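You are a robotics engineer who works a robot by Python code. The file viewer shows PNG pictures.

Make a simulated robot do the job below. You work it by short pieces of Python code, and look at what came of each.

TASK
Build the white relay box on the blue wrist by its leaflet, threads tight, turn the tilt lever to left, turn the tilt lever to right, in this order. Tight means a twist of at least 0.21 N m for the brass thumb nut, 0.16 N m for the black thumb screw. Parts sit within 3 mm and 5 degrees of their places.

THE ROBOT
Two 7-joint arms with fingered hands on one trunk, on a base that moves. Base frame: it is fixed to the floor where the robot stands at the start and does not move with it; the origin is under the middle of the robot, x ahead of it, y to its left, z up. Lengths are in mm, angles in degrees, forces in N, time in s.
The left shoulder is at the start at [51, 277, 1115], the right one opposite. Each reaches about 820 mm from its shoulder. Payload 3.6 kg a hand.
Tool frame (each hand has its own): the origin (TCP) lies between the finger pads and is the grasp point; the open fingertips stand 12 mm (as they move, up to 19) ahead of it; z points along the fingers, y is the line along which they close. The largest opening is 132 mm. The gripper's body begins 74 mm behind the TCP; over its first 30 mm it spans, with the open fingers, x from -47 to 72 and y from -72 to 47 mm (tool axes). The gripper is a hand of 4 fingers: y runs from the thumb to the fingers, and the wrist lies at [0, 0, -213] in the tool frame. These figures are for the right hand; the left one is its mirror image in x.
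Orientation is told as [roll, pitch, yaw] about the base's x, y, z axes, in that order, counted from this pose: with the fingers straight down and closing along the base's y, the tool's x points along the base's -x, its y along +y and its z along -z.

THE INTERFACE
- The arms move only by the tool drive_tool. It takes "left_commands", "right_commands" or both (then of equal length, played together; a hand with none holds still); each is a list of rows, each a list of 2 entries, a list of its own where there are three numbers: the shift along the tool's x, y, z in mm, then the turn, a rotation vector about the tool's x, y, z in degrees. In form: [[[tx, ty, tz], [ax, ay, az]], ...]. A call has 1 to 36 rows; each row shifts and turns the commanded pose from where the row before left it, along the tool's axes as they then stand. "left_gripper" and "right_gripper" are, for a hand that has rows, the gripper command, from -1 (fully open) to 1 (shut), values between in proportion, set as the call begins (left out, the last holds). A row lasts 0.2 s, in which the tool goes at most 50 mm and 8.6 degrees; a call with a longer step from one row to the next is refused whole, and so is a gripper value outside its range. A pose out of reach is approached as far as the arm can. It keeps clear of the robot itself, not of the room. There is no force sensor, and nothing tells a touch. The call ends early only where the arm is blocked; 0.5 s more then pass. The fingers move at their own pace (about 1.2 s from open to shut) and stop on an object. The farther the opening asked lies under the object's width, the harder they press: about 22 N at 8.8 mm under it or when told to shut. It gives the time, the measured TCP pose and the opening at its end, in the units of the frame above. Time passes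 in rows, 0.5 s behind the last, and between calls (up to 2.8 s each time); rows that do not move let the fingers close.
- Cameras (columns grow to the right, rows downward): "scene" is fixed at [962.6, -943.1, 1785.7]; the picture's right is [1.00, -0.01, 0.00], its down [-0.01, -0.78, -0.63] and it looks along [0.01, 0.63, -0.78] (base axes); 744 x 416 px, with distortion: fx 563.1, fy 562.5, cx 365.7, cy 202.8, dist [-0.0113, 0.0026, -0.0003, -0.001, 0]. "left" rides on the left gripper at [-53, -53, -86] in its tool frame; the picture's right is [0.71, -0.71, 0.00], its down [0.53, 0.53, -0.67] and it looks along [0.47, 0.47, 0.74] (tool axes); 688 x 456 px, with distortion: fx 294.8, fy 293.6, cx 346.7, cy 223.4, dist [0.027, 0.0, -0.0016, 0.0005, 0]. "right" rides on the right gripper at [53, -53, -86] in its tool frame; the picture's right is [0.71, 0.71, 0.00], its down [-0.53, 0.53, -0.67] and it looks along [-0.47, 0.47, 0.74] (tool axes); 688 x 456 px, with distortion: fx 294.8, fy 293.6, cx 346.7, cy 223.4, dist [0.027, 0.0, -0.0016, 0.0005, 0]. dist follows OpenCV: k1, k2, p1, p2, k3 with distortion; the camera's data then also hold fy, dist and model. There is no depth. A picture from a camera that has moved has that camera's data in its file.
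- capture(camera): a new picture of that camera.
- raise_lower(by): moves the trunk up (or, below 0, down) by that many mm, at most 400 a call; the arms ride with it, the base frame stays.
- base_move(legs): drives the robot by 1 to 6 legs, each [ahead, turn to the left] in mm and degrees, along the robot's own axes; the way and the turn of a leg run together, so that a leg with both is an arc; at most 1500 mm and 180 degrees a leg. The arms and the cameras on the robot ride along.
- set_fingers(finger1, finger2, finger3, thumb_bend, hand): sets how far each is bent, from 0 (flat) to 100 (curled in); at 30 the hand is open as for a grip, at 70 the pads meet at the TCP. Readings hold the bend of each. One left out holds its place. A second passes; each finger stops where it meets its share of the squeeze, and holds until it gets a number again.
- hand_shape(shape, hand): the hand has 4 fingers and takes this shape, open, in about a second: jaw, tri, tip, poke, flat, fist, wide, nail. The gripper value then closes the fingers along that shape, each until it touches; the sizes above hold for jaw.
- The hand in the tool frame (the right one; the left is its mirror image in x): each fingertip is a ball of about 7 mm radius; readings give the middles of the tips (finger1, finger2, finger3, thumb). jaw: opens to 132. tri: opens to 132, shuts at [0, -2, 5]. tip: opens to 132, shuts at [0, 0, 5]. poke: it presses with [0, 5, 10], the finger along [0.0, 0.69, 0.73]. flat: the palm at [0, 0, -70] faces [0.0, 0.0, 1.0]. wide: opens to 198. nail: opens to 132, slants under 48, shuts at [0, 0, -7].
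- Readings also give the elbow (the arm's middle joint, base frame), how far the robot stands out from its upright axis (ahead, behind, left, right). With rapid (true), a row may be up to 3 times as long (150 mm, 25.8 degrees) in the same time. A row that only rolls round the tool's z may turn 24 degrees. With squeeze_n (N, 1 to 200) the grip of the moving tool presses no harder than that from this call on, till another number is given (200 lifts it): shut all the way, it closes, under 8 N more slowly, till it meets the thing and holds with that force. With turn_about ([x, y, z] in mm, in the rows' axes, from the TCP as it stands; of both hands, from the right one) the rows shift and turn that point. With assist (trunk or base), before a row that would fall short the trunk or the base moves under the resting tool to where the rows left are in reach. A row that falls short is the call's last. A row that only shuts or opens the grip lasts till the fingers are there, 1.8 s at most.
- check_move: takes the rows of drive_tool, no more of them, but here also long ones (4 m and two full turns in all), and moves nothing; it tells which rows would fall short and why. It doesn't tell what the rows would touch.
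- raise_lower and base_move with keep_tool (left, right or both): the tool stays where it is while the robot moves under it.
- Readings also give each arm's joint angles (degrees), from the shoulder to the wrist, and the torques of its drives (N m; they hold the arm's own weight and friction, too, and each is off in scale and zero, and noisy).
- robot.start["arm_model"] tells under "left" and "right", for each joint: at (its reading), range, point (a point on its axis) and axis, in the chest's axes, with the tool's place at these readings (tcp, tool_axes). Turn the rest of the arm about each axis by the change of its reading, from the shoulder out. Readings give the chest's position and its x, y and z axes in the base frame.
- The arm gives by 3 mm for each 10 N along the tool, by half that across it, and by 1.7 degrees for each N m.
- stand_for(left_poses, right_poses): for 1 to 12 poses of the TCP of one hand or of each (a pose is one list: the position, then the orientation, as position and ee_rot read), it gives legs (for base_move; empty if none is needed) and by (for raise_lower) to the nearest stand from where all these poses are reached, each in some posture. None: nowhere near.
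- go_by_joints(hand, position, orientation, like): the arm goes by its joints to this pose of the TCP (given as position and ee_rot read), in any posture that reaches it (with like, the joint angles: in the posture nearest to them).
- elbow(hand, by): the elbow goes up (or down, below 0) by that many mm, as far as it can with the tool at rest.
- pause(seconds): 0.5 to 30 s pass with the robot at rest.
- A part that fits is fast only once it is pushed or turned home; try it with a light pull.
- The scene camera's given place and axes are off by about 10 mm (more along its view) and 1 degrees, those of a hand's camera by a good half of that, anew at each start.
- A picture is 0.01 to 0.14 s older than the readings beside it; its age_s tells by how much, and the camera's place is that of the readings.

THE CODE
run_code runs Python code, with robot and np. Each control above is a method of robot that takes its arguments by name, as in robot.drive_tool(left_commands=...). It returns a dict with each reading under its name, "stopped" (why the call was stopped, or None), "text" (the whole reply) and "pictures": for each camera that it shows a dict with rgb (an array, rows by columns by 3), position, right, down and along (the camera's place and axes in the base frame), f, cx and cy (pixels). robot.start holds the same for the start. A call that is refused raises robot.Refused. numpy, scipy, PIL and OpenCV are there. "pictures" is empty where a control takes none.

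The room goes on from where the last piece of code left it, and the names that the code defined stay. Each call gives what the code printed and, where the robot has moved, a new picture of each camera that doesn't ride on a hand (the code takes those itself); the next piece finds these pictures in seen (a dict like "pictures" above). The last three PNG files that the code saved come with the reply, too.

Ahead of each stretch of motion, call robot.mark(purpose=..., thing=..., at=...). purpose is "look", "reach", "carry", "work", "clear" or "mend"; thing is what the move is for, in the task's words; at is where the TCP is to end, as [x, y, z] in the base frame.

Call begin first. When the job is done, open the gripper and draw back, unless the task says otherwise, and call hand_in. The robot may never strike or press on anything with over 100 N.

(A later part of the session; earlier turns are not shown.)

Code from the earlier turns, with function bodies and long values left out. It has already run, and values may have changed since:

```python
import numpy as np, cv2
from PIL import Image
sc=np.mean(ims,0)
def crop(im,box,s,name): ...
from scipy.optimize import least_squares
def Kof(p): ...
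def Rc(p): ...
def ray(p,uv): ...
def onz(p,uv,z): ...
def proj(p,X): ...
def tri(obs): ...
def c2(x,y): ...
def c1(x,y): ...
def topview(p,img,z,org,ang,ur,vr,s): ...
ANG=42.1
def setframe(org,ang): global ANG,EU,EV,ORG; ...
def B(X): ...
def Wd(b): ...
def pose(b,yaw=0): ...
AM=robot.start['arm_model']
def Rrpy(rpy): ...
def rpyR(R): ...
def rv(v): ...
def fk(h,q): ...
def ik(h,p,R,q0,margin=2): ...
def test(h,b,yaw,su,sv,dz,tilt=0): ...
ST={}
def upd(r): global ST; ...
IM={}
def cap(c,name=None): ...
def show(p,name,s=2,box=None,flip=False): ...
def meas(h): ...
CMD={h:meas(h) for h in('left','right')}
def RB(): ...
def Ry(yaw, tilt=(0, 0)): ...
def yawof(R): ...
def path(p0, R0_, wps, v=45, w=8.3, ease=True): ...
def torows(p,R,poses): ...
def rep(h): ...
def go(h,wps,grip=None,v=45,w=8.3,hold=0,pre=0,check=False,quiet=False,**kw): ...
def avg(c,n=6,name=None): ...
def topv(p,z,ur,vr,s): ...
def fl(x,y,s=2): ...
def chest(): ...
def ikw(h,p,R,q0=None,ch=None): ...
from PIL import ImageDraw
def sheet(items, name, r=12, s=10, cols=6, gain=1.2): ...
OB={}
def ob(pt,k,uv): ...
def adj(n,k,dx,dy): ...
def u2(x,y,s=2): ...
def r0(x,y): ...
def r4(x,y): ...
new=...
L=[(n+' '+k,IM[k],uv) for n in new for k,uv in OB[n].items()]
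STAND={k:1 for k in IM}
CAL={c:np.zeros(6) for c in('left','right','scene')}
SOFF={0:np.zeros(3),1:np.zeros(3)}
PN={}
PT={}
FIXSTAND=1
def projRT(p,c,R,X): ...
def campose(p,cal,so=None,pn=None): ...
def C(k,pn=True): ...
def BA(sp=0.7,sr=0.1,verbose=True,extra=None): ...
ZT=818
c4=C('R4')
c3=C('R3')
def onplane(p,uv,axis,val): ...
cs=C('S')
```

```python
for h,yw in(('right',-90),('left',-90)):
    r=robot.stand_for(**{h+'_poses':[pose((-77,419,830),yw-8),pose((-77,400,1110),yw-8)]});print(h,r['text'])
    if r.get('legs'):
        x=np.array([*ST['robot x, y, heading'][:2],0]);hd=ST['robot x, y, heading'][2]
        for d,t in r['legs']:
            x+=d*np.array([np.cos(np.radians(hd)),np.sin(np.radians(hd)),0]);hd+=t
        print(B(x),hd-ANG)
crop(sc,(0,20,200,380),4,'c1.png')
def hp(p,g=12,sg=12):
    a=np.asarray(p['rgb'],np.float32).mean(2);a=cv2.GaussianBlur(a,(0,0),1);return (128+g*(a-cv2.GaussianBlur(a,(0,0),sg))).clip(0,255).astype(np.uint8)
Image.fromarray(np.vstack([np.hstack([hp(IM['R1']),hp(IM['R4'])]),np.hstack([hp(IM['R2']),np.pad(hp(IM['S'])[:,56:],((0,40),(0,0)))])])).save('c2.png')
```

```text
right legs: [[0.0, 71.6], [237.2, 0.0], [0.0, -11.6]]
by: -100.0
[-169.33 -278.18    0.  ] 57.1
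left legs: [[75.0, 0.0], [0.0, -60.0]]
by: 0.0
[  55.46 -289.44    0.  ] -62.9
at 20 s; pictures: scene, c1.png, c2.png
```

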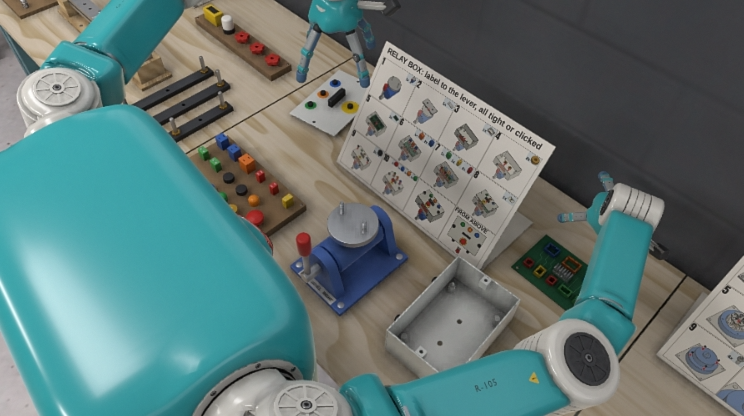

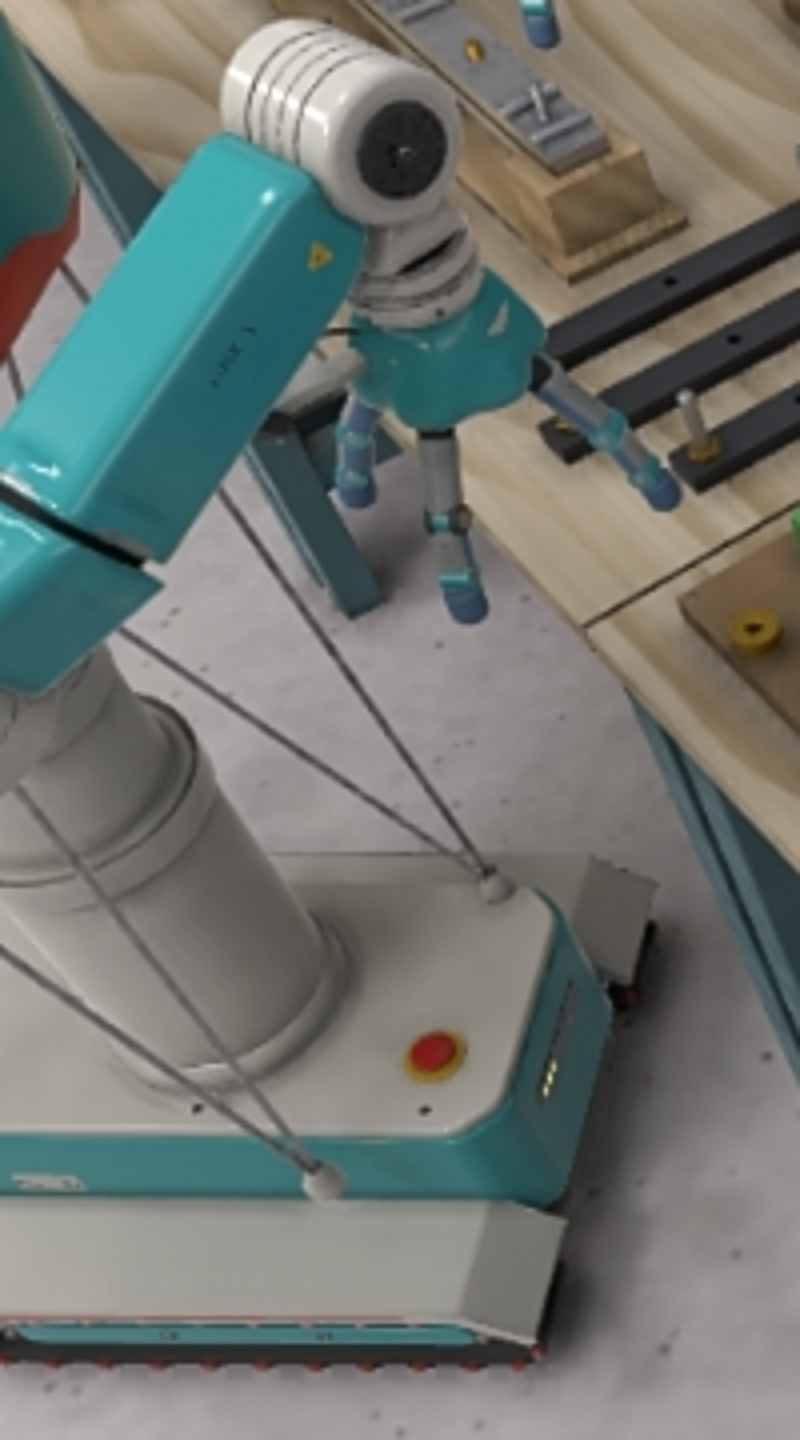

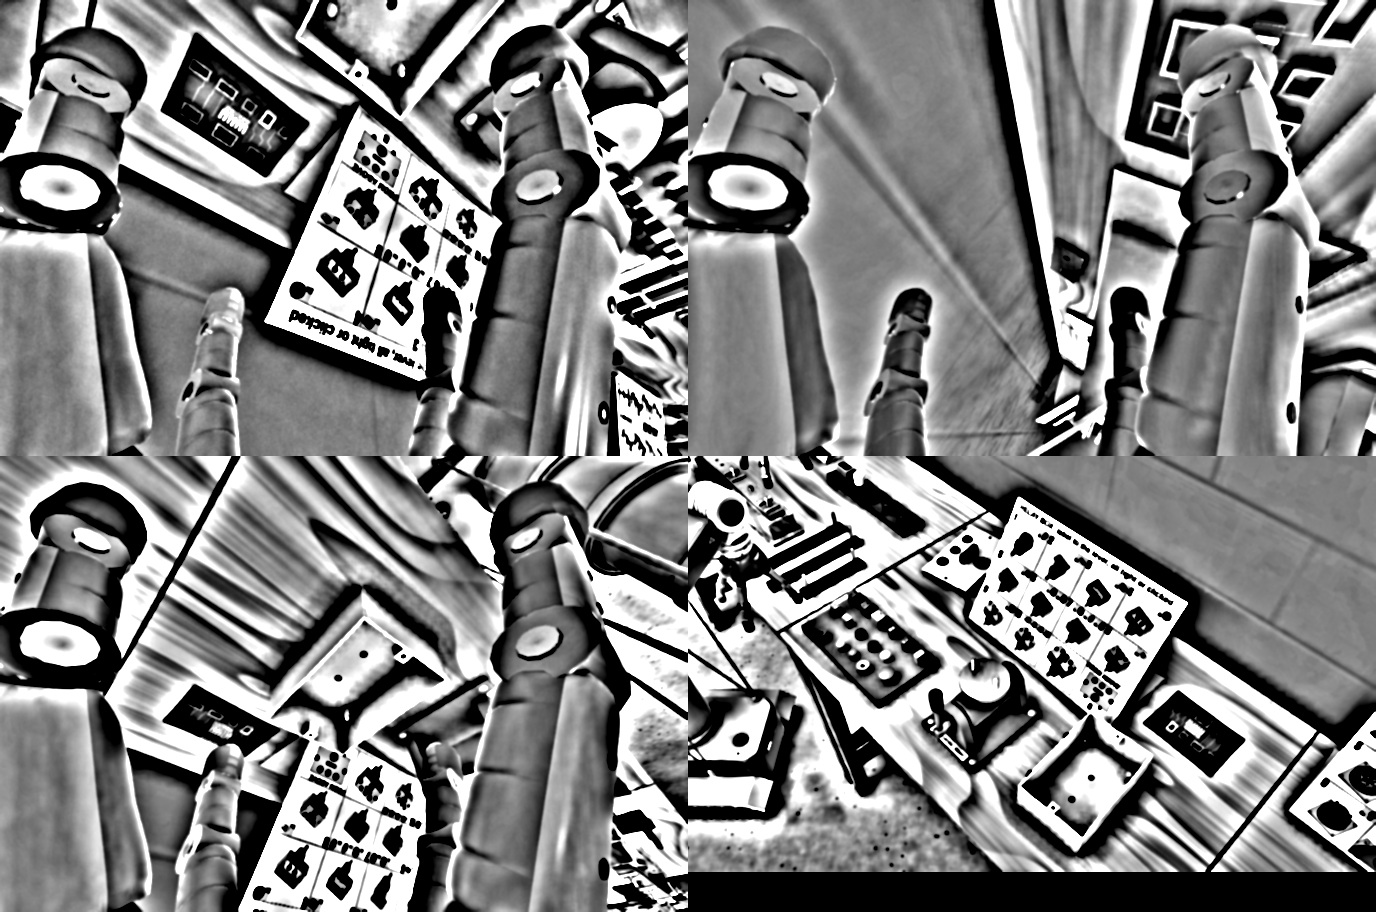

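```python
def plane(p,a,b):
    o,d1=ray(p,a);_,d2=ray(p,b);n=RB().T@np.cross(d1,d2);n/=np.linalg.norm(n);return n,n@B(o)
pl=[plane(C('R4'),(145,115),(325,358)),plane(C('R1'),(125,266),(205,299)),plane(C('S'),(570,136),(740,232))]
for u in(-80,200,400):
    A=np.array([n[1:] for n,d in pl]);b=np.array([d-n[0]*u for n,d in pl]);x=np.linalg.lstsq(A,b,rcond=None)[0];print(u,x,A@x-b)
# stays: mirror symmetry in the start picture
cs=C('S')
def c0(x,y): return ((x+.5)/4-.5,20+(y+.5)/4-.5)
def wpl(p,a,b):
    o,d1=ray(p,a);_,d2=ray(p,b);n=np.cross(d1,d2);n/=np.linalg.norm(n);return n,n@o
for nm,Rr_,Ll in[('A',((322,1180),(22,790)),((497,885),(62,265))),('B',((322,1180),(0,948)),((497,885),(122,632)))]:
    n1,d1=wpl(cs,c0(*Rr_[0]),c0(*Rr_[1]));n2,d2=wpl(cs,c0(*Ll[0]),c0(*Ll[1]));n2=n2*[1,-1,1]
    for z in(300,500,780,820,950):
        print(nm,z,np.linalg.solve([n1[:2],n2[:2]],[d1-n1[2]*z,d2-n2[2]*z]))
crop(IM['R3']['rgb'][::-1,::-1],(0,0,344,456),2,'c1.png')
```

```text
-80 [459.42 992.71] [  6.88 -15.98  -9.52]
200 [490.6  977.76] [ 2.5  -5.8  -3.46]
400 [512.87 967.08] [-0.63  1.46  0.87]
A 300 [ 115.21 -167.06]
A 500 [ 110.5  -156.07]
A 780 [ 103.92 -140.69]
A 820 [ 102.98 -138.49]
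A 950 [  99.92 -131.34]
B 300 [  71.45 -150.79]
B 500 [  -6.97 -134.02]
B 780 [-116.77 -110.54]
B 820 [-132.45 -107.19]
B 950 [-183.42  -96.29]
at 20 s; pictures: c1.png
```

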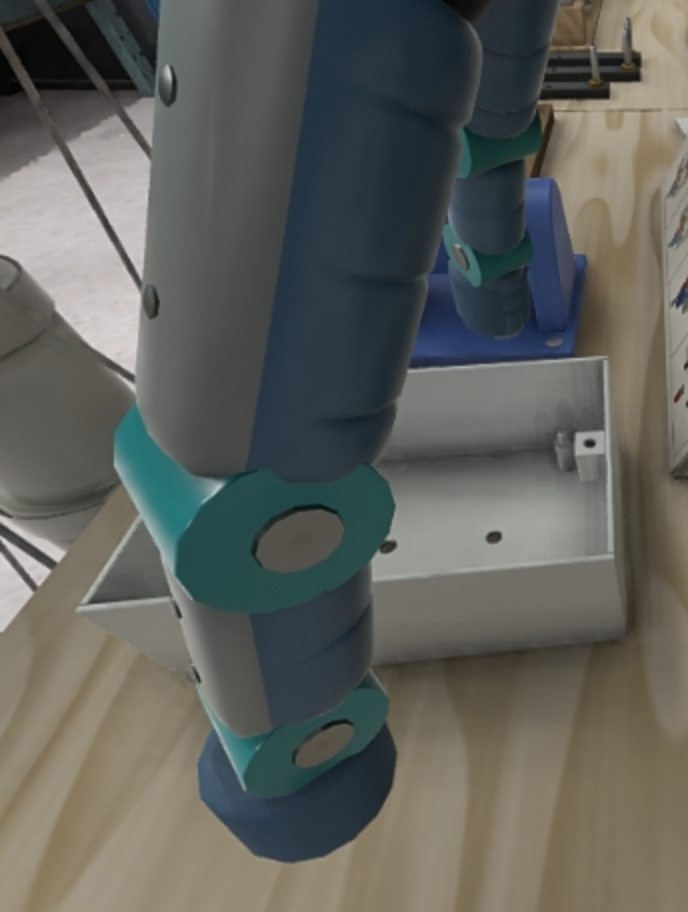

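```python
def chestat(u,v,th,z):
    c=Wd((u,v,z));return c,rv([0,0,np.radians(ANG+th)])
def segd(a,b,c,d):
    t=np.linspace(0,1,60)[:,None];Pp=a+(b-a)*t;e=d-c;s=np.clip((Pp-c)@e/(e@e),0,1)[:,None];return np.linalg.norm(Pp-(c+s*e),axis=1).min()
LT=(np.array([-235,314.5,1080.]),np.array([185,331,1080.]))
def fclear(pts):
    d=pts[4]-pts[5];d/=np.linalg.norm(d);return segd(pts[5],pts[5]+d*290,*LT)
def family(h,p,R,ch,n=40,seed=0):
    rg=np.array(AM[h]['range']);rs=np.random.RandomState(seed);out=[]
    for i in range(n):
        q0=rs.uniform(rg[:,0],rg[:,1]);q0[3]=60
        q,e,pts=ikw(h,p,R,q0,ch)
        if e<0.5: out.append((fclear(pts),q,pts))
    return sorted(out,key=lambda x:-x[0])
for (u,v,th) in[(-40,-340,90),(-40,-355,85)]:
  for z in(1220,1270,1320):
    F=family('right',Wd((-77,419,838)),Ry(-98),chestat(u,v,th,z))
    print(u,v,th,z,len(F))
    for f in F[:3]:print('   %.0f'%f[0],f[1].round(),'sh',f[2][1].round(),'el',f[2][3].round())
```

```text
-40 -340 90 1220 28
   70 [  33.  106. -123.   76.   -2.   30. -170.] sh [ -70.  -58. 1225.] el [ -73.  249. 1285.]
   70 [  33.  106. -123.   76.   -2.   30. -170.] sh [ -70.  -58. 1225.] el [ -73.  249. 1285.]
   70 [-46. 104. -35.  75. 162. -32.  24.] sh [ -44.  -59. 1227.] el [ -38.  249. 1282.]
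-40 -340 90 1270 34
   72 [  11.   98. -101.   70.   -0.   29. -170.] sh [ -63.  -57. 1272.] el [ -72.  255. 1290.]
   72 [  11.   98. -101.   70.   -0.   29. -170.] sh [ -63.  -57. 1272.] el [ -72.  255. 1290.]
   72 [-15.  98. -66.  70. 162. -30.  22.] sh [ -53.  -58. 1272.] el [ -44.  255. 1287.]
-40 -340 90 1320 35
   72 [   6.   89.  -96.   60.   -0.   29. -170.] sh [ -61.  -57. 1322.] el [ -71.  254. 1289.]
   71 [ -8.  89. -74.  60. 162. -30.  21.] sh [ -56.  -57. 1322.] el [ -47.  254. 1287.]
   71 [  -7.   89.  -76.   60.  -17.   30. -160.] sh [ -56.  -57. 1322.] el [ -49.  254. 1287.]
-40 -355 85 1220 32
   66 [  58.  100. -143.   70.   -6.   33. -165.] sh [ -51.  -73. 1231.] el [ -58.  237. 1275.]
   66 [  55.  101. -139.   70.   -9.   34. -163.] sh [ -51.  -73. 1230.] el [ -54.  237. 1275.]
   66 [  37.  103. -116.   71.  162.  -34.   23.] sh [ -46.  -72. 1225.] el [ -37.  238. 1273.]
-40 -355 85 1270 30
   67 [  30.   95. -114.   64.   -9.   32. -163.] sh [ -44.  -72. 1274.] el [ -53.  241. 1279.]
   67 [  40.   93. -129.   64.    3.   32. -170.] sh [ -47.  -72. 1276.] el [ -70.  240. 1279.]
   67 [ 19.  95. -98.  64. 162. -33.  23.] sh [ -40.  -72. 1273.] el [ -39.  242. 1276.]
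-40 -355 85 1320 28
   66 [  25.   85. -115.   54.    1.   33. -169.] sh [ -43.  -72. 1323.] el [ -66.  237. 1276.]
   66 [ 13.  86. -92.  54. 162. -34.  22.] sh [ -38.  -72. 1322.] el [ -41.  238. 1274.]
   66 [ 13.  86. -92.  54. 162. -34.  22.] sh [ -38.  -72. 1322.] el [ -41.  238. 1274.]
at 20 s; pictures: none, as the robot has not moved
```

```python
for (u,v,th) in[(-75,-352,-92),(-40,-356,-90)]:
  for z in(1248,1300):
    F=[f for f in family('left',Wd((-77,419,832)),Ry(-98),chestat(u,v,th,z),60) if f[1][5]>0]
    print(u,v,th,z,len(F))
    for f in F[:3]+F[8:20:3]:print('   %.0f'%f[0],f[1].round(),'sh',f[2][1].round(),'el',f[2][3].round())
def simbase(legs):
    x,y,hd=ST['robot x, y, heading'];b=B([x,y,0]);u,v,th=b[0],b[1],hd-ANG;worst=1e9
    for d,t in legs:
        for i in range(50):
            th+=t/100;u+=-d/50*np.sin(np.radians(th));v+=d/50*np.cos(np.radians(th));th+=t/100
            for rx,ry in[(103,140),(103,-140),(-132,108),(-132,-108)]:
                c,s=np.cos(np.radians(th)),np.sin(np.radians(th));ru=u-rx*s-ry*c;rvv=v+rx*c-ry*s
                worst=min(worst,(-184+ru*0.017)-rvv-4)
        print(round(u),round(v),round(th,1),'stay gap',round(worst))
simbase([[-14,-40],[0,-58],[-120,10]])
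simbase([[-20,-45],[-10,-55],[-110,10]])
```

```text
-75 -352 -92 1248 27
   65 [-30.  98. -61.  67.  -1.  32. 170.] sh [ -57.  -71. 1252.] el [ -71.  242. 1274.]
   65 [-30.  98. -61.  67.  -1.  32. 170.] sh [ -56.  -71. 1252.] el [ -71.  242. 1274.]
   65 [-24.  99. -69.  67.   4.  32. 167.] sh [ -55.  -71. 1251.] el [ -64.  242. 1274.]
   62 [ -54.   90.  -20.   66.  -33.   36. -170.] sh [ -63.  -72. 1257.] el [-120.  236. 1265.]
   60 [153. 125. 118.  56.  -5.  35. 170.] sh [ -38.  -82. 1286.] el [ -68.  229. 1263.]
   60 [153. 125. 118.  56.  -5.  35. 170.] sh [ -38.  -82. 1286.] el [ -68.  229. 1264.]
   36 [ -31.   41.   60.   67. -134.   91. -164.] sh [ -57.  -71. 1252.] el [-176.  148. 1062.]
-75 -352 -92 1300 27
   65 [-18.  89. -72.  58.  -2.  32. 170.] sh [ -53.  -70. 1302.] el [ -70.  241. 1273.]
   64 [-12.  90. -81.  58.   5.  32. 166.] sh [ -51.  -70. 1302.] el [ -61.  242. 1273.]
   64 [-11.  90. -84.  58.   7.  32. 165.] sh [ -50.  -70. 1302.] el [ -58.  242. 1273.]
   61 [  16.   87. -129.   57.   41.   37.  146.] sh [ -41.  -71. 1302.] el [ -10.  238. 1261.]
   57 [  24.   83. -145.   57.   54.   41.  141.] sh [ -38.  -71. 1303.] el [   8.  234. 1251.]
   55 [165. 136. 108.  41.  -5.  38. 170.] sh [ -42.  -82. 1339.] el [ -68.  218. 1253.]
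   44 [ -44.   67.    4.   56.  -78.   51. -157.] sh [ -61.  -71. 1307.] el [-170.  210. 1222.]
-40 -356 -90 1248 27
   63 [-19.  98. -76.  66.   9.  33. 161.] sh [ -28.  -74. 1251.] el [ -47.  238. 1269.]
   63 [-27.  98. -65.  65.   3.  33. 165.] sh [ -30.  -74. 1252.] el [ -56.  238. 1270.]
   63 [-30.  97. -62.  65.   1.  33. 166.] sh [ -31.  -74. 1252.] el [ -59.  237. 1270.]
   58 [ -56.   86.  -14.   64.  -40.   38. -170.] sh [ -38.  -76. 1258.] el [-120.  226. 1257.]
   58 [151. 126. 120.  54.  -5.  37. 167.] sh [ -12.  -85. 1286.] el [ -59.  224. 1258.]
   57 [147. 127. 128.  54. -11.  37. 170.] sh [ -10.  -84. 1285.] el [ -65.  223. 1258.]
   35 [ -31.   41.   61.   65. -134.   90. -167.] sh [ -32.  -74. 1252.] el [-159.  142. 1065.]
-40 -356 -90 1300 26
   63 [-12.  89. -83.  56.   8.  34. 162.] sh [ -26.  -74. 1302.] el [ -49.  237. 1268.]
   62 [-17.  88. -75.  56.   2.  34. 165.] sh [ -27.  -74. 1302.] el [ -57.  236. 1269.]
   62 [-18.  88. -74.  56.   1.  34. 166.] sh [ -27.  -74. 1302.] el [ -58.  236. 1269.]
   56 [ -41.   79.  -23.   54.  -47.   40. -170.] sh [ -34.  -75. 1306.] el [-119.  222. 1253.]
   53 [ -43.   76.  -16.   54.  -55.   42. -167.] sh [ -35.  -75. 1307.] el [-129.  218. 1246.]
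   52 [160. 138. 118.  38. -13.  41. 170.] sh [ -14.  -85. 1339.] el [ -63.  210. 1245.]
   23 [ -42.   58.   21.   54.  -96.   61. -161.] sh [ -35.  -75. 1306.] el [-166.  183. 1187.]
46 -377 -42.9 stay gap 18
46 -377 -100.9 stay gap 16
-73 -365 -90.9 stay gap 16
43 -382 -47.9 stay gap 21
34 -384 -102.9 stay gap 21
-75 -369 -92.9 stay gap 21
at 20 s; pictures: none, as the robot has not moved
```

```python
robot.mark(purpose='reach',thing='grey plate of leaflet step 2',at=list(Wd((-77,419,832))))
r=go('right',[((330,200,1050),Ry(25,(15,6))),((300,10,1130),0)])
r=upd(robot.base_move(legs=[[-12,-40],[0,-58]]));print(r['text'])
def stand():
    x,y,hd=ST['robot x, y, heading'];b=B([x,y,0]);print('stand',b[:2],'th %.1f'%((hd-ANG+180)%360-180),'chest z',ST['chest position'][2])
stand()
```

```text
right joints allow a turn about the tool's z of: [190.0, -150.0]
right B [ 297.89    9.28 1130.7 ] yaw -0.1 err [-2.11 -0.72  0.7 ] rot [-0.  -0.4 -0.1] gap 132.3 q [  78.   64.  -55.  118.  100. -100.  -20.]
time_s: 28.3
left_position: [1168.6, -873.3, 1197.4]
left_ee_rot: [0.1, 0.4, -59.5]
left_finger_gap: 132.2
left_shape: jaw
left_bend: [30.0, 30.0, 30.0, 30.0]
left_fingertips: [[-73.9, 0.0, 4.9], [0.3, 72.4, 5.6], [73.1, 0.5, 4.0], [-0.1, -73.1, 4.6]]
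left_joint angles: [85.2, 53.1, -51.7, 95.4, -81.3, 110.7, -27.6]
left_joint torques: [12.41, 8.05, 8.25, -0.07, 0.29, 0.29, -0.04]
left_elbow: [1284.7, -630.6, 1306.4]
right_position: [750.2, -1036.8, 1130.2]
right_ee_rot: [0.1, 0.2, -56.8]
right_finger_gap: 132.3
right_shape: jaw
right_bend: [30.0, 30.0, 30.0, 30.0]
right_fingertips: [[71.8, 0.1, 4.5], [0.3, 71.6, 4.3], [-71.9, -0.2, 4.6], [-0.2, -73.3, 4.3]]
right_joint angles: [77.4, 64.3, -55.1, 118.4, 100.3, -100.3, -21.1]
right_joint torques: [11.23, 2.16, 5.75, -1.08, 0.0, 0.07, 0.12]
right_elbow: [466.1, -1061.9, 1292.4]
trunk travel left (down, up): [-522.0, 153.0]
robot x, y, heading: [751.5, -586.3, -59.7]
stands out: [541.0, 260.0, 507.0, 558.0]
chest position: [754.9, -589.0, 1245.0]
chest axes: [[0.5079, -0.8613, -0.0098], [0.8614, 0.508, 0.0013], [0.0039, -0.0091, 1.0]]
stand [  57.86 -306.33] th -101.8 chest z 1245.0
at 28 s; pictures: scene
```

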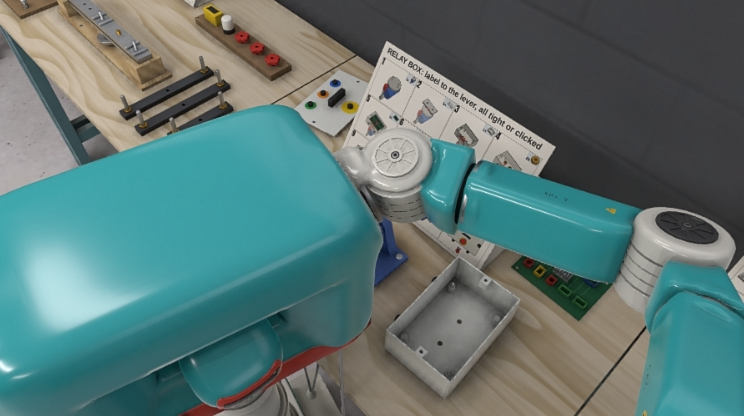

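```python
for h in CMD: CMD[h]=meas(h)
for nm,ch in[('here',chest()),('back100',chestat(-42,-306,-90,1246)),('back130',chestat(-72,-312,-85,1246))]:
    F=[f for f in family('left',Wd((-77,419,832)),Ry(172),ch,50) if f[1][5]>0]
    print(nm,len(F))
    for f in F[:2]+F[6:24:3]:print('   %.0f'%f[0],f[1].round(),'sh',f[2][1].round(),'el',f[2][3].round())
show(cap('left'),'l.png',1.5);show(cap('right'),'r.png',1.5,flip=True)
show(avg('scene',3),'c1.png',8,(260,330,400,416))
```

```text
here 17
   70 [-64.  82. -54.  66.  40.  37.  35.] sh [ 119.  -32. 1258.] el [  51.  274. 1260.]
   68 [-51.  85. -75.  66.  55.  42.  28.] sh [ 122.  -32. 1254.] el [  76.  278. 1246.]
   54 [-11.  39. 144.  65. 157.  99.  43.] sh [ 133.  -32. 1247.] el [  95.  187. 1026.]
   52 [148. 139.  70.  51.  72.  54.  29.] sh [ 146.  -46. 1282.] el [  97.  255. 1208.]
   47 [ -13.   79. -141.   65.   89.   62.   20.] sh [ 133.  -32. 1247.] el [ 135.  274. 1178.]
   44 [158. 142.  50.  51.  85.  59.  27.] sh [ 143.  -45. 1284.] el [ 110.  252. 1190.]
back100 20
   78 [-34. 104. -62.  82.  13.  23.  67.] sh [ -34.  -24. 1251.] el [ -48.  285. 1300.]
   78 [ -6. 104. -93.  83.  22.  24.  59.] sh [ -25.  -23. 1248.] el [ -32.  286. 1298.]
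   77 [  36.  101. -143.   81.   40.   27.   45.] sh [ -11.  -25. 1251.] el [  -0.  286. 1291.]
   75 [168. 118.  94.  73.  19.  25.  62.] sh [ -19.  -35. 1285.] el [ -35.  278. 1294.]
   61 [ -17.   26.   81.   83. -159.  106.   92.] sh [ -29.  -24. 1248.] el [-115.  137.  993.]
   33 [ 31.  44. 137.  82. 127.  89.  37.] sh [ -13.  -24. 1250.] el [ 109.  199. 1067.]
   10 [ 38.  51. 145.  81. 117.  81.  32.] sh [ -11.  -25. 1251.] el [ 123.  218. 1105.]
back130 20
   77 [  34.  104. -121.   81.   -6.   23.   85.] sh [ -67.  -29. 1251.] el [ -81.  280. 1299.]
   77 [  35.  103. -122.   81.   -5.   23.   85.] sh [ -66.  -29. 1251.] el [ -81.  280. 1299.]
   76 [-37. 101. -39.  81. -34.  27. 108.] sh [ -90.  -31. 1251.] el [-129.  277. 1292.]
   73 [142. 121. 145.  74. -41.  29. 108.] sh [ -65.  -38. 1282.] el [-129.  268. 1286.]
   59 [ 20.  28. 105.  82. 154. 104.  62.] sh [ -71.  -29. 1249.] el [   9.  146. 1001.]
   24 [ 42.  40. 131.  81. 122.  85.  41.] sh [ -64.  -29. 1252.] el [  91.  187. 1086.]
   12 [ 52.  51. 144.  81. 107.  71.  35.] sh [ -62.  -30. 1255.] el [ 101.  215. 1147.]
at 28 s; pictures: l.png, r.png, c1.png
```

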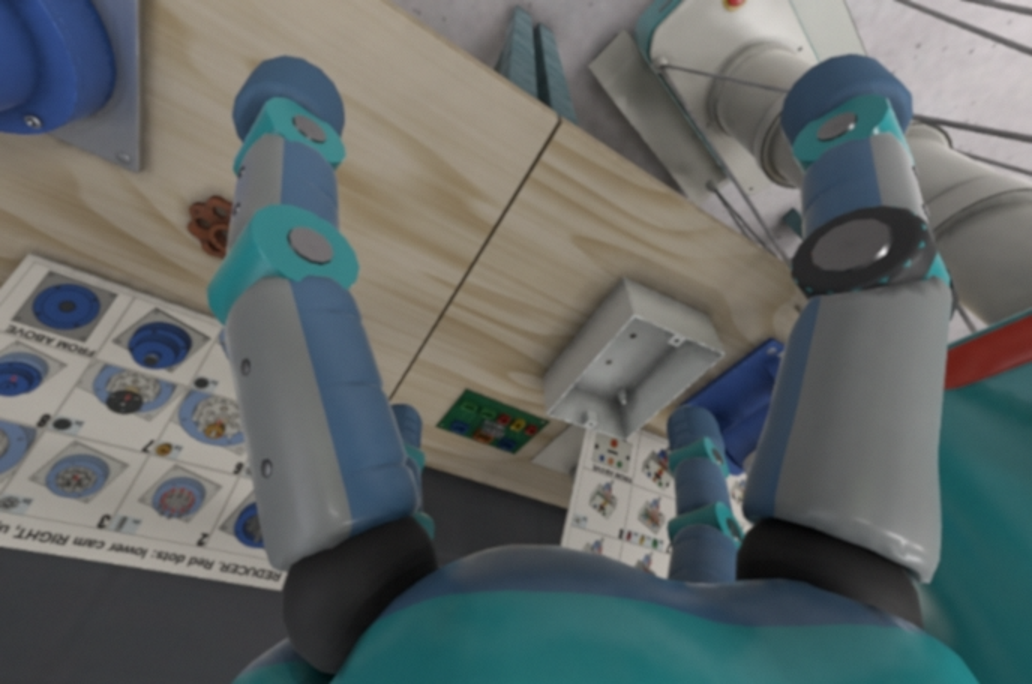

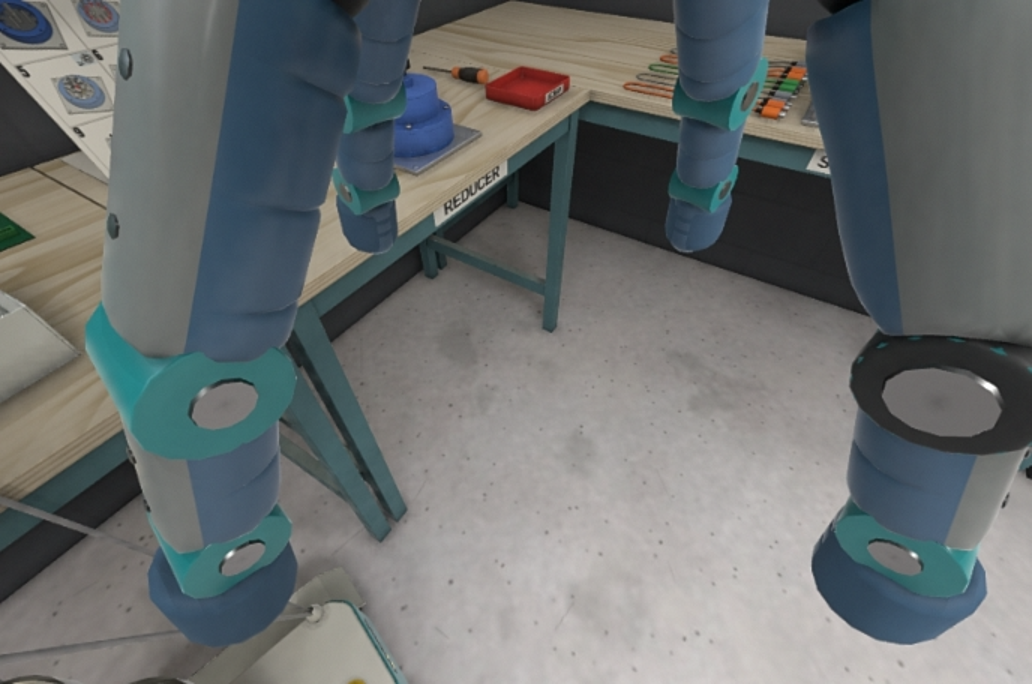

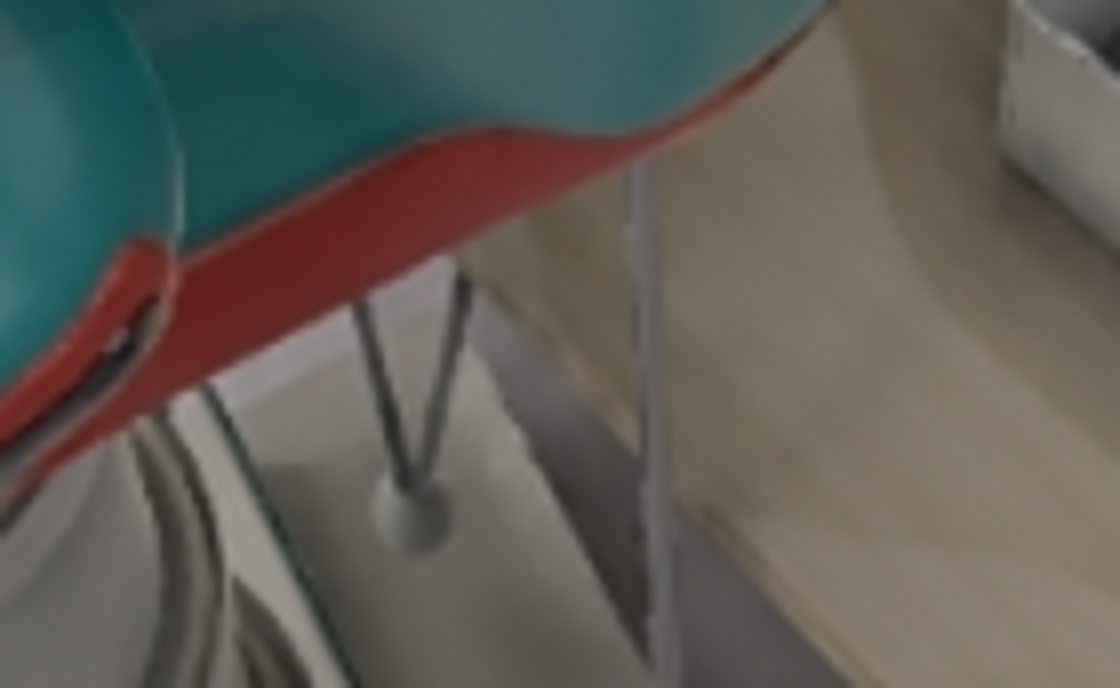

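```python
r=upd(robot.base_move(legs=[[-30,14],[-75,0]]));print(r['text'].split('\n')[-3:])
stand()
for h in CMD: CMD[h]=meas(h);rep(h)
F=[f for f in family('left',Wd((-77,419,832)),Ry(172),chest(),50) if f[1][5]>0]
for f in F[:2]+F[6:24:3]:print('   %.0f'%f[0],f[1].round(),'sh',f[2][1].round(),'el',f[2][3].round())
print('high')
F=[f for f in family('left',Wd((-77,412,1120)),Ry(172),chest(),50) if f[1][5]>0]
for f in F[:2]+F[4:24:2]:print('   %.0f'%f[0],f[1].round(),'sh',f[2][1].round(),'el',f[2][3].round())
```

```text
['stands out: [540.0, 250.0, 508.0, 557.0]', 'chest position: [679.6, -515.9, 1245.6]', 'chest axes: [[0.7032, -0.7109, -0.0087], [0.711, 0.7032, 0.0002], [0.006, -0.0063, 1.0]]']
stand [ -48.49 -314.55] th -87.4 chest z 1245.6
left B [ 402.66  -80.   1197.6 ] yaw -87.4 err [0. 0. 0.] rot [0. 0. 0.] gap 132.2 q [ 85.  53. -52.  96. -81. 111. -27.]
right B [ 350.59 -526.63 1129.9 ] yaw -84.6 err [0. 0. 0.] rot [0. 0. 0.] gap 132.3 q [  77.   64.  -55.  118.  100. -100.  -21.]
   76 [   6.  104. -100.   81.   12.   24.   68.] sh [ -35.  -29. 1247.] el [ -49.  280. 1297.]
   76 [  5. 104. -99.  81.  11.  24.  68.] sh [ -35.  -29. 1247.] el [ -49.  280. 1297.]
   76 [  42.  101. -142.   80.   28.   26.   55.] sh [ -23.  -30. 1252.] el [ -21.  280. 1293.]
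   74 [139. 120. 136.  73. -15.  26.  86.] sh [ -23.  -39. 1280.] el [ -79.  269. 1292.]
   45 [ 28.  38. 126.  81. 135.  95.  44.] sh [ -27.  -30. 1249.] el [  83.  177. 1041.]
   13 [ 41.  49. 141.  80. 117.  81.  34.] sh [ -23.  -30. 1251.] el [ 114.  209. 1103.]
   1 [ 44.  52. 145.  80. 112.  77.  32.] sh [ -23.  -30. 1252.] el [ 117.  219. 1123.]
high
   269 [158.  75.  91.  92.  27.  51.  56.] sh [ -28.  -40. 1284.] el [  17.  189. 1492.]
   269 [113.  72. 100.  93.  62.  72.  32.] sh [ -18.  -37. 1274.] el [ 118.  212. 1407.]
   265 [ 95.  70. 102.  93.  74.  84.  28.] sh [ -16.  -35. 1268.] el [ 141.  222. 1354.]
   210 [ 73.  66. 103.  93.  87. 101.  25.] sh [ -17.  -33. 1260.] el [ 145.  235. 1277.]
   189 [ 68.  65. 103.  93.  91. 105.  25.] sh [ -18.  -32. 1259.] el [ 142.  238. 1257.]
   154 [ 58.  64. 103.  94.  97. 113.  25.] sh [ -19.  -31. 1256.] el [ 131.  242. 1225.]
at 31 s; pictures: scene
```

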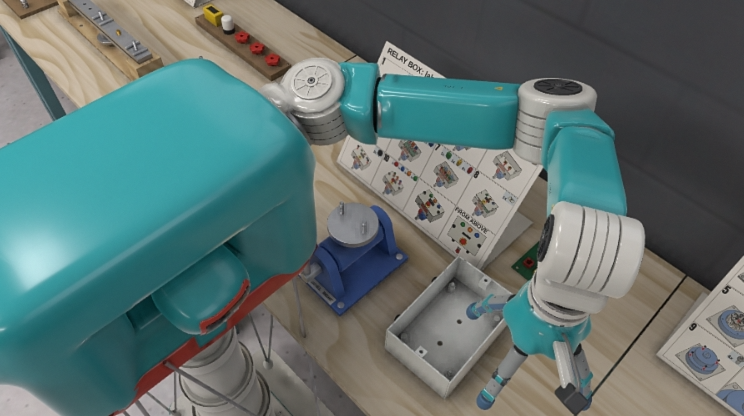

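```python
def fingers(h,**kw):
    r=upd(robot.set_fingers(hand=h,**kw));print(h,'bend',ST[h+'_bend'],'tips',ST[h+'_fingertips'],'gap',ST[h+'_finger_gap']);return r
def arm(h):
    c,Cm=chest();x,R,pts,ax=fk(h,ST[h+'_joint angles']);pts=B(pts@Cm.T+c)
    print('sh',pts[1].round(),'el',pts[3].round(),'wr',pts[5].round(),'elbow read',B(ST[h+'_elbow']).round(),'leaflet clearance %.0f'%fclear(pts),'fk err',B(Cm@x+c)-B(ST[h+'_position']))
wp=[((260,170,1180),-125),((60,330,1150),-165),((-77,403,1115),172)]
go('left',wp,check=True)
fingers('left',finger1=47,finger3=47)
```

```text
17 left hand would fall short: row 13, 14, 15, 16, 17 (row 13: joint 2, 7 at its end (1 is at the shoulder); short by 27.0 mm and 4.0 degrees; another posture of the arm reaches the last pose; with assist the robot looks for a place from which the rows are in reach)
left fingertips at the last pose, as now bent (base frame): [[1125.0, -50.0, 1110.0], [1226.0, -69.0, 1110.0], [1246.0, 32.0, 1110.0], [1144.0, 51.0, 1109.0]]
left bend [47.0, 30.0, 47.0, 31.0] tips [[-45.0, -0.5, 4.8], [0.3, 72.4, 5.6], [45.7, -0.2, 4.4], [-0.1, -73.1, 4.6]] gap 70.2
at 33 s; pictures: scene
```

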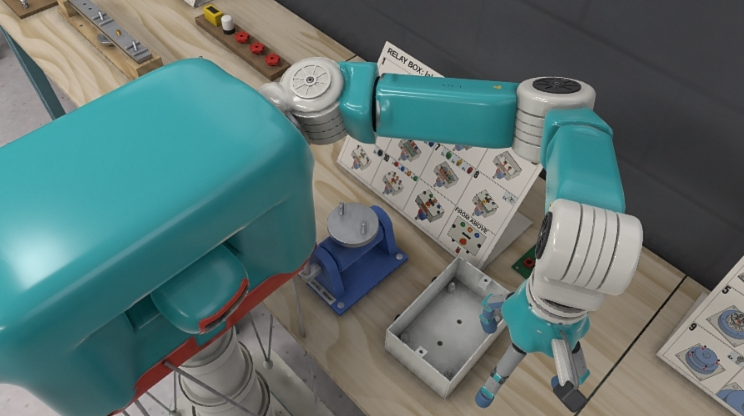

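```python
wp=[((340,50,1190),-10),((230,200,1170),70),((70,320,1140),140),((-77,403,1115),172)]
go('left',wp,check=True,w=20)
go('left',wp+[((-77,416,1000),172),((-77,419,832),172)],check=True,w=20)
# my own following of this path
q=np.array(ST['left_joint angles'])
ps=path(*CMD['left'],[(Wd(a),Ry(b)) for a,b in wp+[((-77,416,1000),172),((-77,419,832),172)]],45,20)
for p_,R_ in ps:
    q,e,pts=ikw('left',p_,R_,q);print(B(p_).round(),q.round(),round(e,1),pts[3].round(),round(fclear(pts)))
```

```text
18 left hand would fall short: row 15, 16, 17, 18 (row 15: joint 2 at its end (1 is at the shoulder); short by 34.0 mm and 6.0 degrees; another posture of the arm reaches the last pose; with assist the robot looks for a place from which the rows are in reach)
left fingertips at the last pose, as now bent (base frame): [[1148.0, -34.0, 1110.0], [1226.0, -70.0, 1110.0], [1222.0, 16.0, 1110.0], [1144.0, 51.0, 1110.0]]
25 left hand would fall short: row 15, 16, 17, 18, 19, 20, 21, 22 (row 15: joint 2 at its end (1 is at the shoulder); short by 34.0 mm and 6.0 degrees; another posture of the arm reaches the last pose; with assist the robot looks for a place from which the rows are in reach)
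left fingertips at the last pose, as now bent (base frame): [[1160.0, -24.0, 827.0], [1238.0, -60.0, 827.0], [1234.0, 26.0, 827.0], [1156.0, 61.0, 827.0]]
[ 387.  -47. 1196.] [ 83.  59. -51. 100. -80. 110. -10.] 0.0 [ 220.  165. 1307.] 280
[ 371.  -15. 1194.] [ 81.  66. -50. 104. -78. 109.   7.] 0.0 [ 195.  192. 1309.] 264
[ 356.   18. 1192.] [ 78.  73. -50. 107. -76. 107.  23.] 0.0 [ 166.  215. 1313.] 257
[ 340.   50. 1190.] [ 76.  80. -49. 110. -75. 106.  38.] 0.0 [ 134.  235. 1318.] 256
[ 318.   80. 1186.] [ 73.  87. -49. 113. -73. 103.  49.] 0.0 [  97.  251. 1326.] 259
[ 296.  110. 1182.] [ 70.  95. -49. 115. -71. 100.  60.] 0.0 [  57.  262. 1336.] 268
[ 274.  140. 1178.] [ 67. 103. -50. 117. -69.  96.  70.] 0.0 [  17.  266. 1349.] 281
[ 252.  170. 1174.] [ 64. 111. -51. 117. -67.  92.  78.] 0.0 [ -21.  263. 1364.] 297
[ 230.  200. 1170.] [ 61. 118. -54. 117. -66.  89.  86.] 0.0 [ -54.  255. 1379.] 313
[ 198.  224. 1164.] [ 59. 126. -58. 118. -64.  84.  92.] 0.0 [ -90.  240. 1397.] 316
[ 166.  248. 1158.] [ 57. 133. -63. 119. -62.  79.  98.] 0.0 [-119.  222. 1411.] 302
[ 134.  272. 1152.] [ 56. 139. -68. 118. -61.  76. 103.] 0.0 [-141.  205. 1423.] 290
[ 102.  296. 1146.] [ 54. 143. -73. 117. -59.  72. 109.] 0.0 [-157.  189. 1432.] 281
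[  70.  320. 1140.] [ 76. 145. -88. 114. -69.  82. 121.] 0.3 [-191.  200. 1381.] 273
[  33.  341. 1134.] [ 80. 145. -94. 108. -71.  86. 123.] 15.7 [-195.  204. 1366.] 264
[  -4.  361. 1128.] [ 47. 145. -88. 102. -52.  68. 113.] 25.2 [-154.  182. 1442.] 257
[ -40.  382. 1121.] [ 13. 145. -89.  96. -18.  54.  88.] 23.5 [ -79.  173. 1482.] 257
[ -77.  403. 1115.] [-16. 145. -90.  95.  20.  53.  62.] 5.7 [  -5.  177. 1480.] 261
[ -77.  407. 1077.] [-16. 142. -88.  97.  21.  47.  62.] 0.0 [  -8.  190. 1468.] 227
[ -77.  412. 1038.] [-17. 137. -86.  97.  21.  42.  62.] 0.0 [ -14.  209. 1448.] 194
[ -77.  416. 1000.] [-17. 131. -83.  95.  20.  37.  63.] 0.0 [ -21.  227. 1425.] 163
[-77. 417. 958.] [-18. 125. -80.  93.  19.  33.  64.] 0.0 [ -30.  244. 1399.] 132
[-77. 418. 916.] [-19. 119. -77.  91.  16.  29.  66.] 0.1 [ -40.  259. 1368.] 108
[-77. 418. 874.] [-20. 112. -74.  86.  10.  25.  70.] 0.1 [ -52.  271. 1335.] 91
[-77. 419. 832.] [-19. 104. -72.  81.   3.  23.  76.] 0.1 [ -64.  279. 1298.] 76
at 33 s; pictures: scene
```

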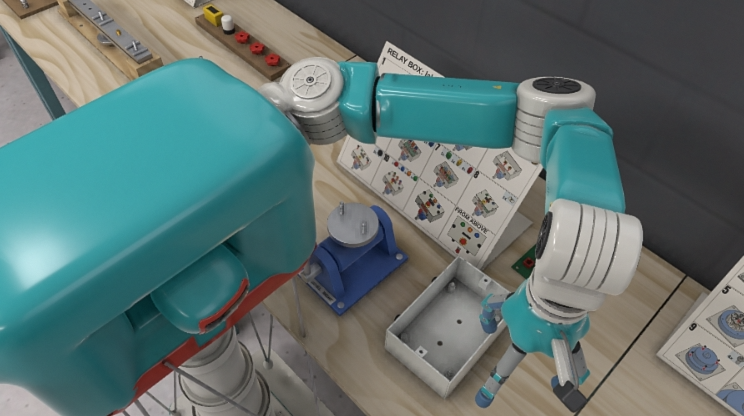

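```python
def trunk(by,**kw):
    p0={h:meas(h)[0] for h in CMD}
    r=upd(robot.raise_lower(by=by,**kw))
    for h in CMD: CMD[h]=meas(h)
    print([l for l in r['text'].split('\n') if not l.startswith(('left_','right_','stands','chest axes'))]);return r
c,Cm=chest();ch=(c+[0,0,100],Cm);q=np.array(ST['left_joint angles'])
wp=[((340,50,1265),-10),((230,200,1210),70),((70,320,1150),140),((-77,403,1112),172)]
ps=path(CMD['left'][0]+[0,0,100],CMD['left'][1],[(Wd(a),Ry(b)) for a,b in wp+[((-77,416,1000),172),((-77,419,832),172)]],45,20)
ok=True
for p_,R_ in ps:
    q,e,pts=ikw('left',p_,R_,q,ch);print(B(p_).round(),q.round(),round(e,1),pts[3].round(),round(fclear(pts)));ok&=e<1
if ok:
    trunk(100)
    go('left',wp+[((-77,416,1000),172),((-77,419,832),172)],check=True,w=20)
```

```text
[ 387.  -47. 1289.] [ 82.  59. -51. 100. -80. 109. -10.] 0.0 [ 220.  167. 1403.] 363
[ 371.  -15. 1281.] [ 79.  66. -51. 105. -79. 107.   7.] 0.0 [ 194.  194. 1403.] 349
[ 356.   18. 1273.] [ 76.  73. -50. 109. -78. 105.  23.] 0.0 [ 164.  218. 1404.] 343
[ 340.   50. 1265.] [ 73.  80. -50. 111. -77. 103.  38.] 0.0 [ 131.  238. 1408.] 342
[ 318.   80. 1254.] [ 69.  87. -50. 115. -76.  99.  50.] 0.0 [  93.  255. 1415.] 346
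[ 296.  110. 1243.] [ 64.  95. -50. 118. -74.  94.  60.] 0.0 [  53.  265. 1426.] 356
[ 274.  140. 1232.] [ 60. 103. -51. 120. -73.  89.  70.] 0.0 [  14.  268. 1441.] 371
[ 252.  170. 1221.] [ 56. 111. -53. 121. -72.  83.  79.] 0.0 [ -20.  265. 1459.] 384
[ 230.  200. 1210.] [ 53. 117. -57. 121. -70.  77.  87.] 0.0 [ -49.  257. 1476.] 370
[ 198.  224. 1198.] [ 50. 125. -61. 122. -69.  71.  93.] 0.0 [ -78.  243. 1497.] 348
[ 166.  248. 1186.] [ 47. 131. -67. 123. -67.  64.  99.] 0.0 [ -99.  228. 1513.] 329
[ 134.  272. 1174.] [ 45. 135. -73. 122. -65.  59. 105.] 0.0 [-114.  215. 1525.] 312
[ 102.  296. 1162.] [ 43. 138. -79. 120. -63.  54. 110.] 0.0 [-123.  205. 1534.] 297
[  70.  320. 1150.] [ 42. 140. -86. 117. -60.  50. 115.] 0.0 [-127.  200. 1538.] 283
[  33.  341. 1140.] [ 42. 141. -93. 114. -57.  47. 113.] 0.0 [-134.  195. 1539.] 274
[  -4.  361. 1131.] [  43.  141. -100.  110.  -53.   45.  111.] 0.0 [-140.  195. 1537.] 267
[ -40.  382. 1122.] [  44.  141. -108.  105.  -48.   43.  109.] 0.0 [-145.  197. 1531.] 261
[ -77.  403. 1112.] [  47.  140. -116.   98.  -43.   43.  107.] 0.0 [-149.  202. 1521.] 258
[ -77.  407. 1075.] [  51.  134. -123.   96.  -41.   38.  105.] 0.1 [-137.  221. 1501.] 225
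[ -77.  412. 1037.] [  56.  129. -132.   92.  -36.   33.  102.] 0.1 [-121.  239. 1479.] 193
[ -77.  416. 1000.] [  64.  121. -145.   88.  -26.   28.   94.] 0.2 [ -98.  256. 1454.] 163
[-77. 417. 958.] [  50.  108. -145.   84.   12.   25.   66.] 0.0 [ -42.  275. 1421.] 132
[-77. 418. 916.] [  39.   98. -141.   78.   34.   26.   51.] 0.0 [ -15.  282. 1377.] 108
[-77. 418. 874.] [  30.   90. -137.   72.   44.   28.   47.] 0.2 [  -6.  283. 1333.] 92
[-77. 419. 832.] [  23.   82. -134.   63.   49.   30.   47.] 0.1 [  -3.  277. 1286.] 74
['time_s: 34.5', 'trunk travel left (down, up): [-622.0, 53.0]', 'robot x, y, heading: [674.1, -512.9, -45.3]', 'chest position: [677.7, -513.8, 1342.4]']
25 every row is in reach
left fingertips at the last pose, as now bent (base frame): [[1163.0, -26.0, 827.0], [1241.0, -61.0, 827.0], [1237.0, 24.0, 827.0], [1159.0, 59.0, 827.0]]
at 35 s; pictures: scene
```

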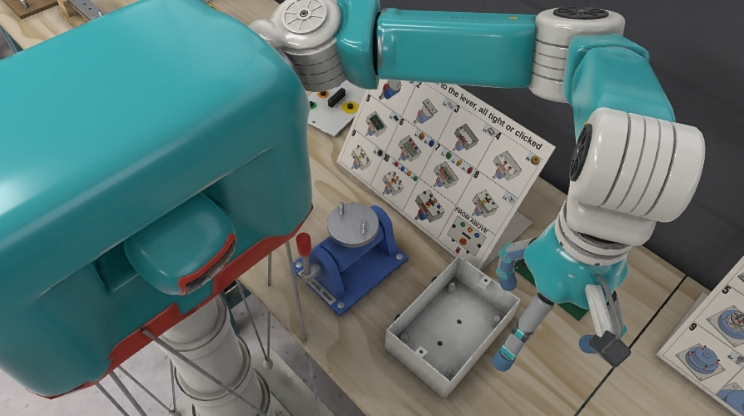

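```python
wp=[((340,50,1265),-10),((230,200,1210),70),((70,315,1155),140),((-77,392,1118),172,30)]
r=go('left',wp,w=14,rapid=True);arm('left')
p=avg('left',4,'L2');STAND['L2']=2;SOFF[2]=np.zeros(3)
show(p,'l.png')
```

```text
left joints allow a turn about the tool's z of: [290.0, -140.0]
left B [ -77.25  391.37 1118.1 ] yaw 171.8 err [-0.25 -0.63  0.1 ] rot [-0.14 -0.28 -0.2 ] gap 70.5 q [  50.  143. -115.  101.  -48.   45.  111.]
sh [ -26.  -30. 1354.] el [-168.  193. 1523.] wr [ -80.  392. 1332.] elbow read [-164.  193. 1523.] leaflet clearance 262 fk err [-1.82  0.19  0.91]
at 40 s; pictures: scene, l.png
```

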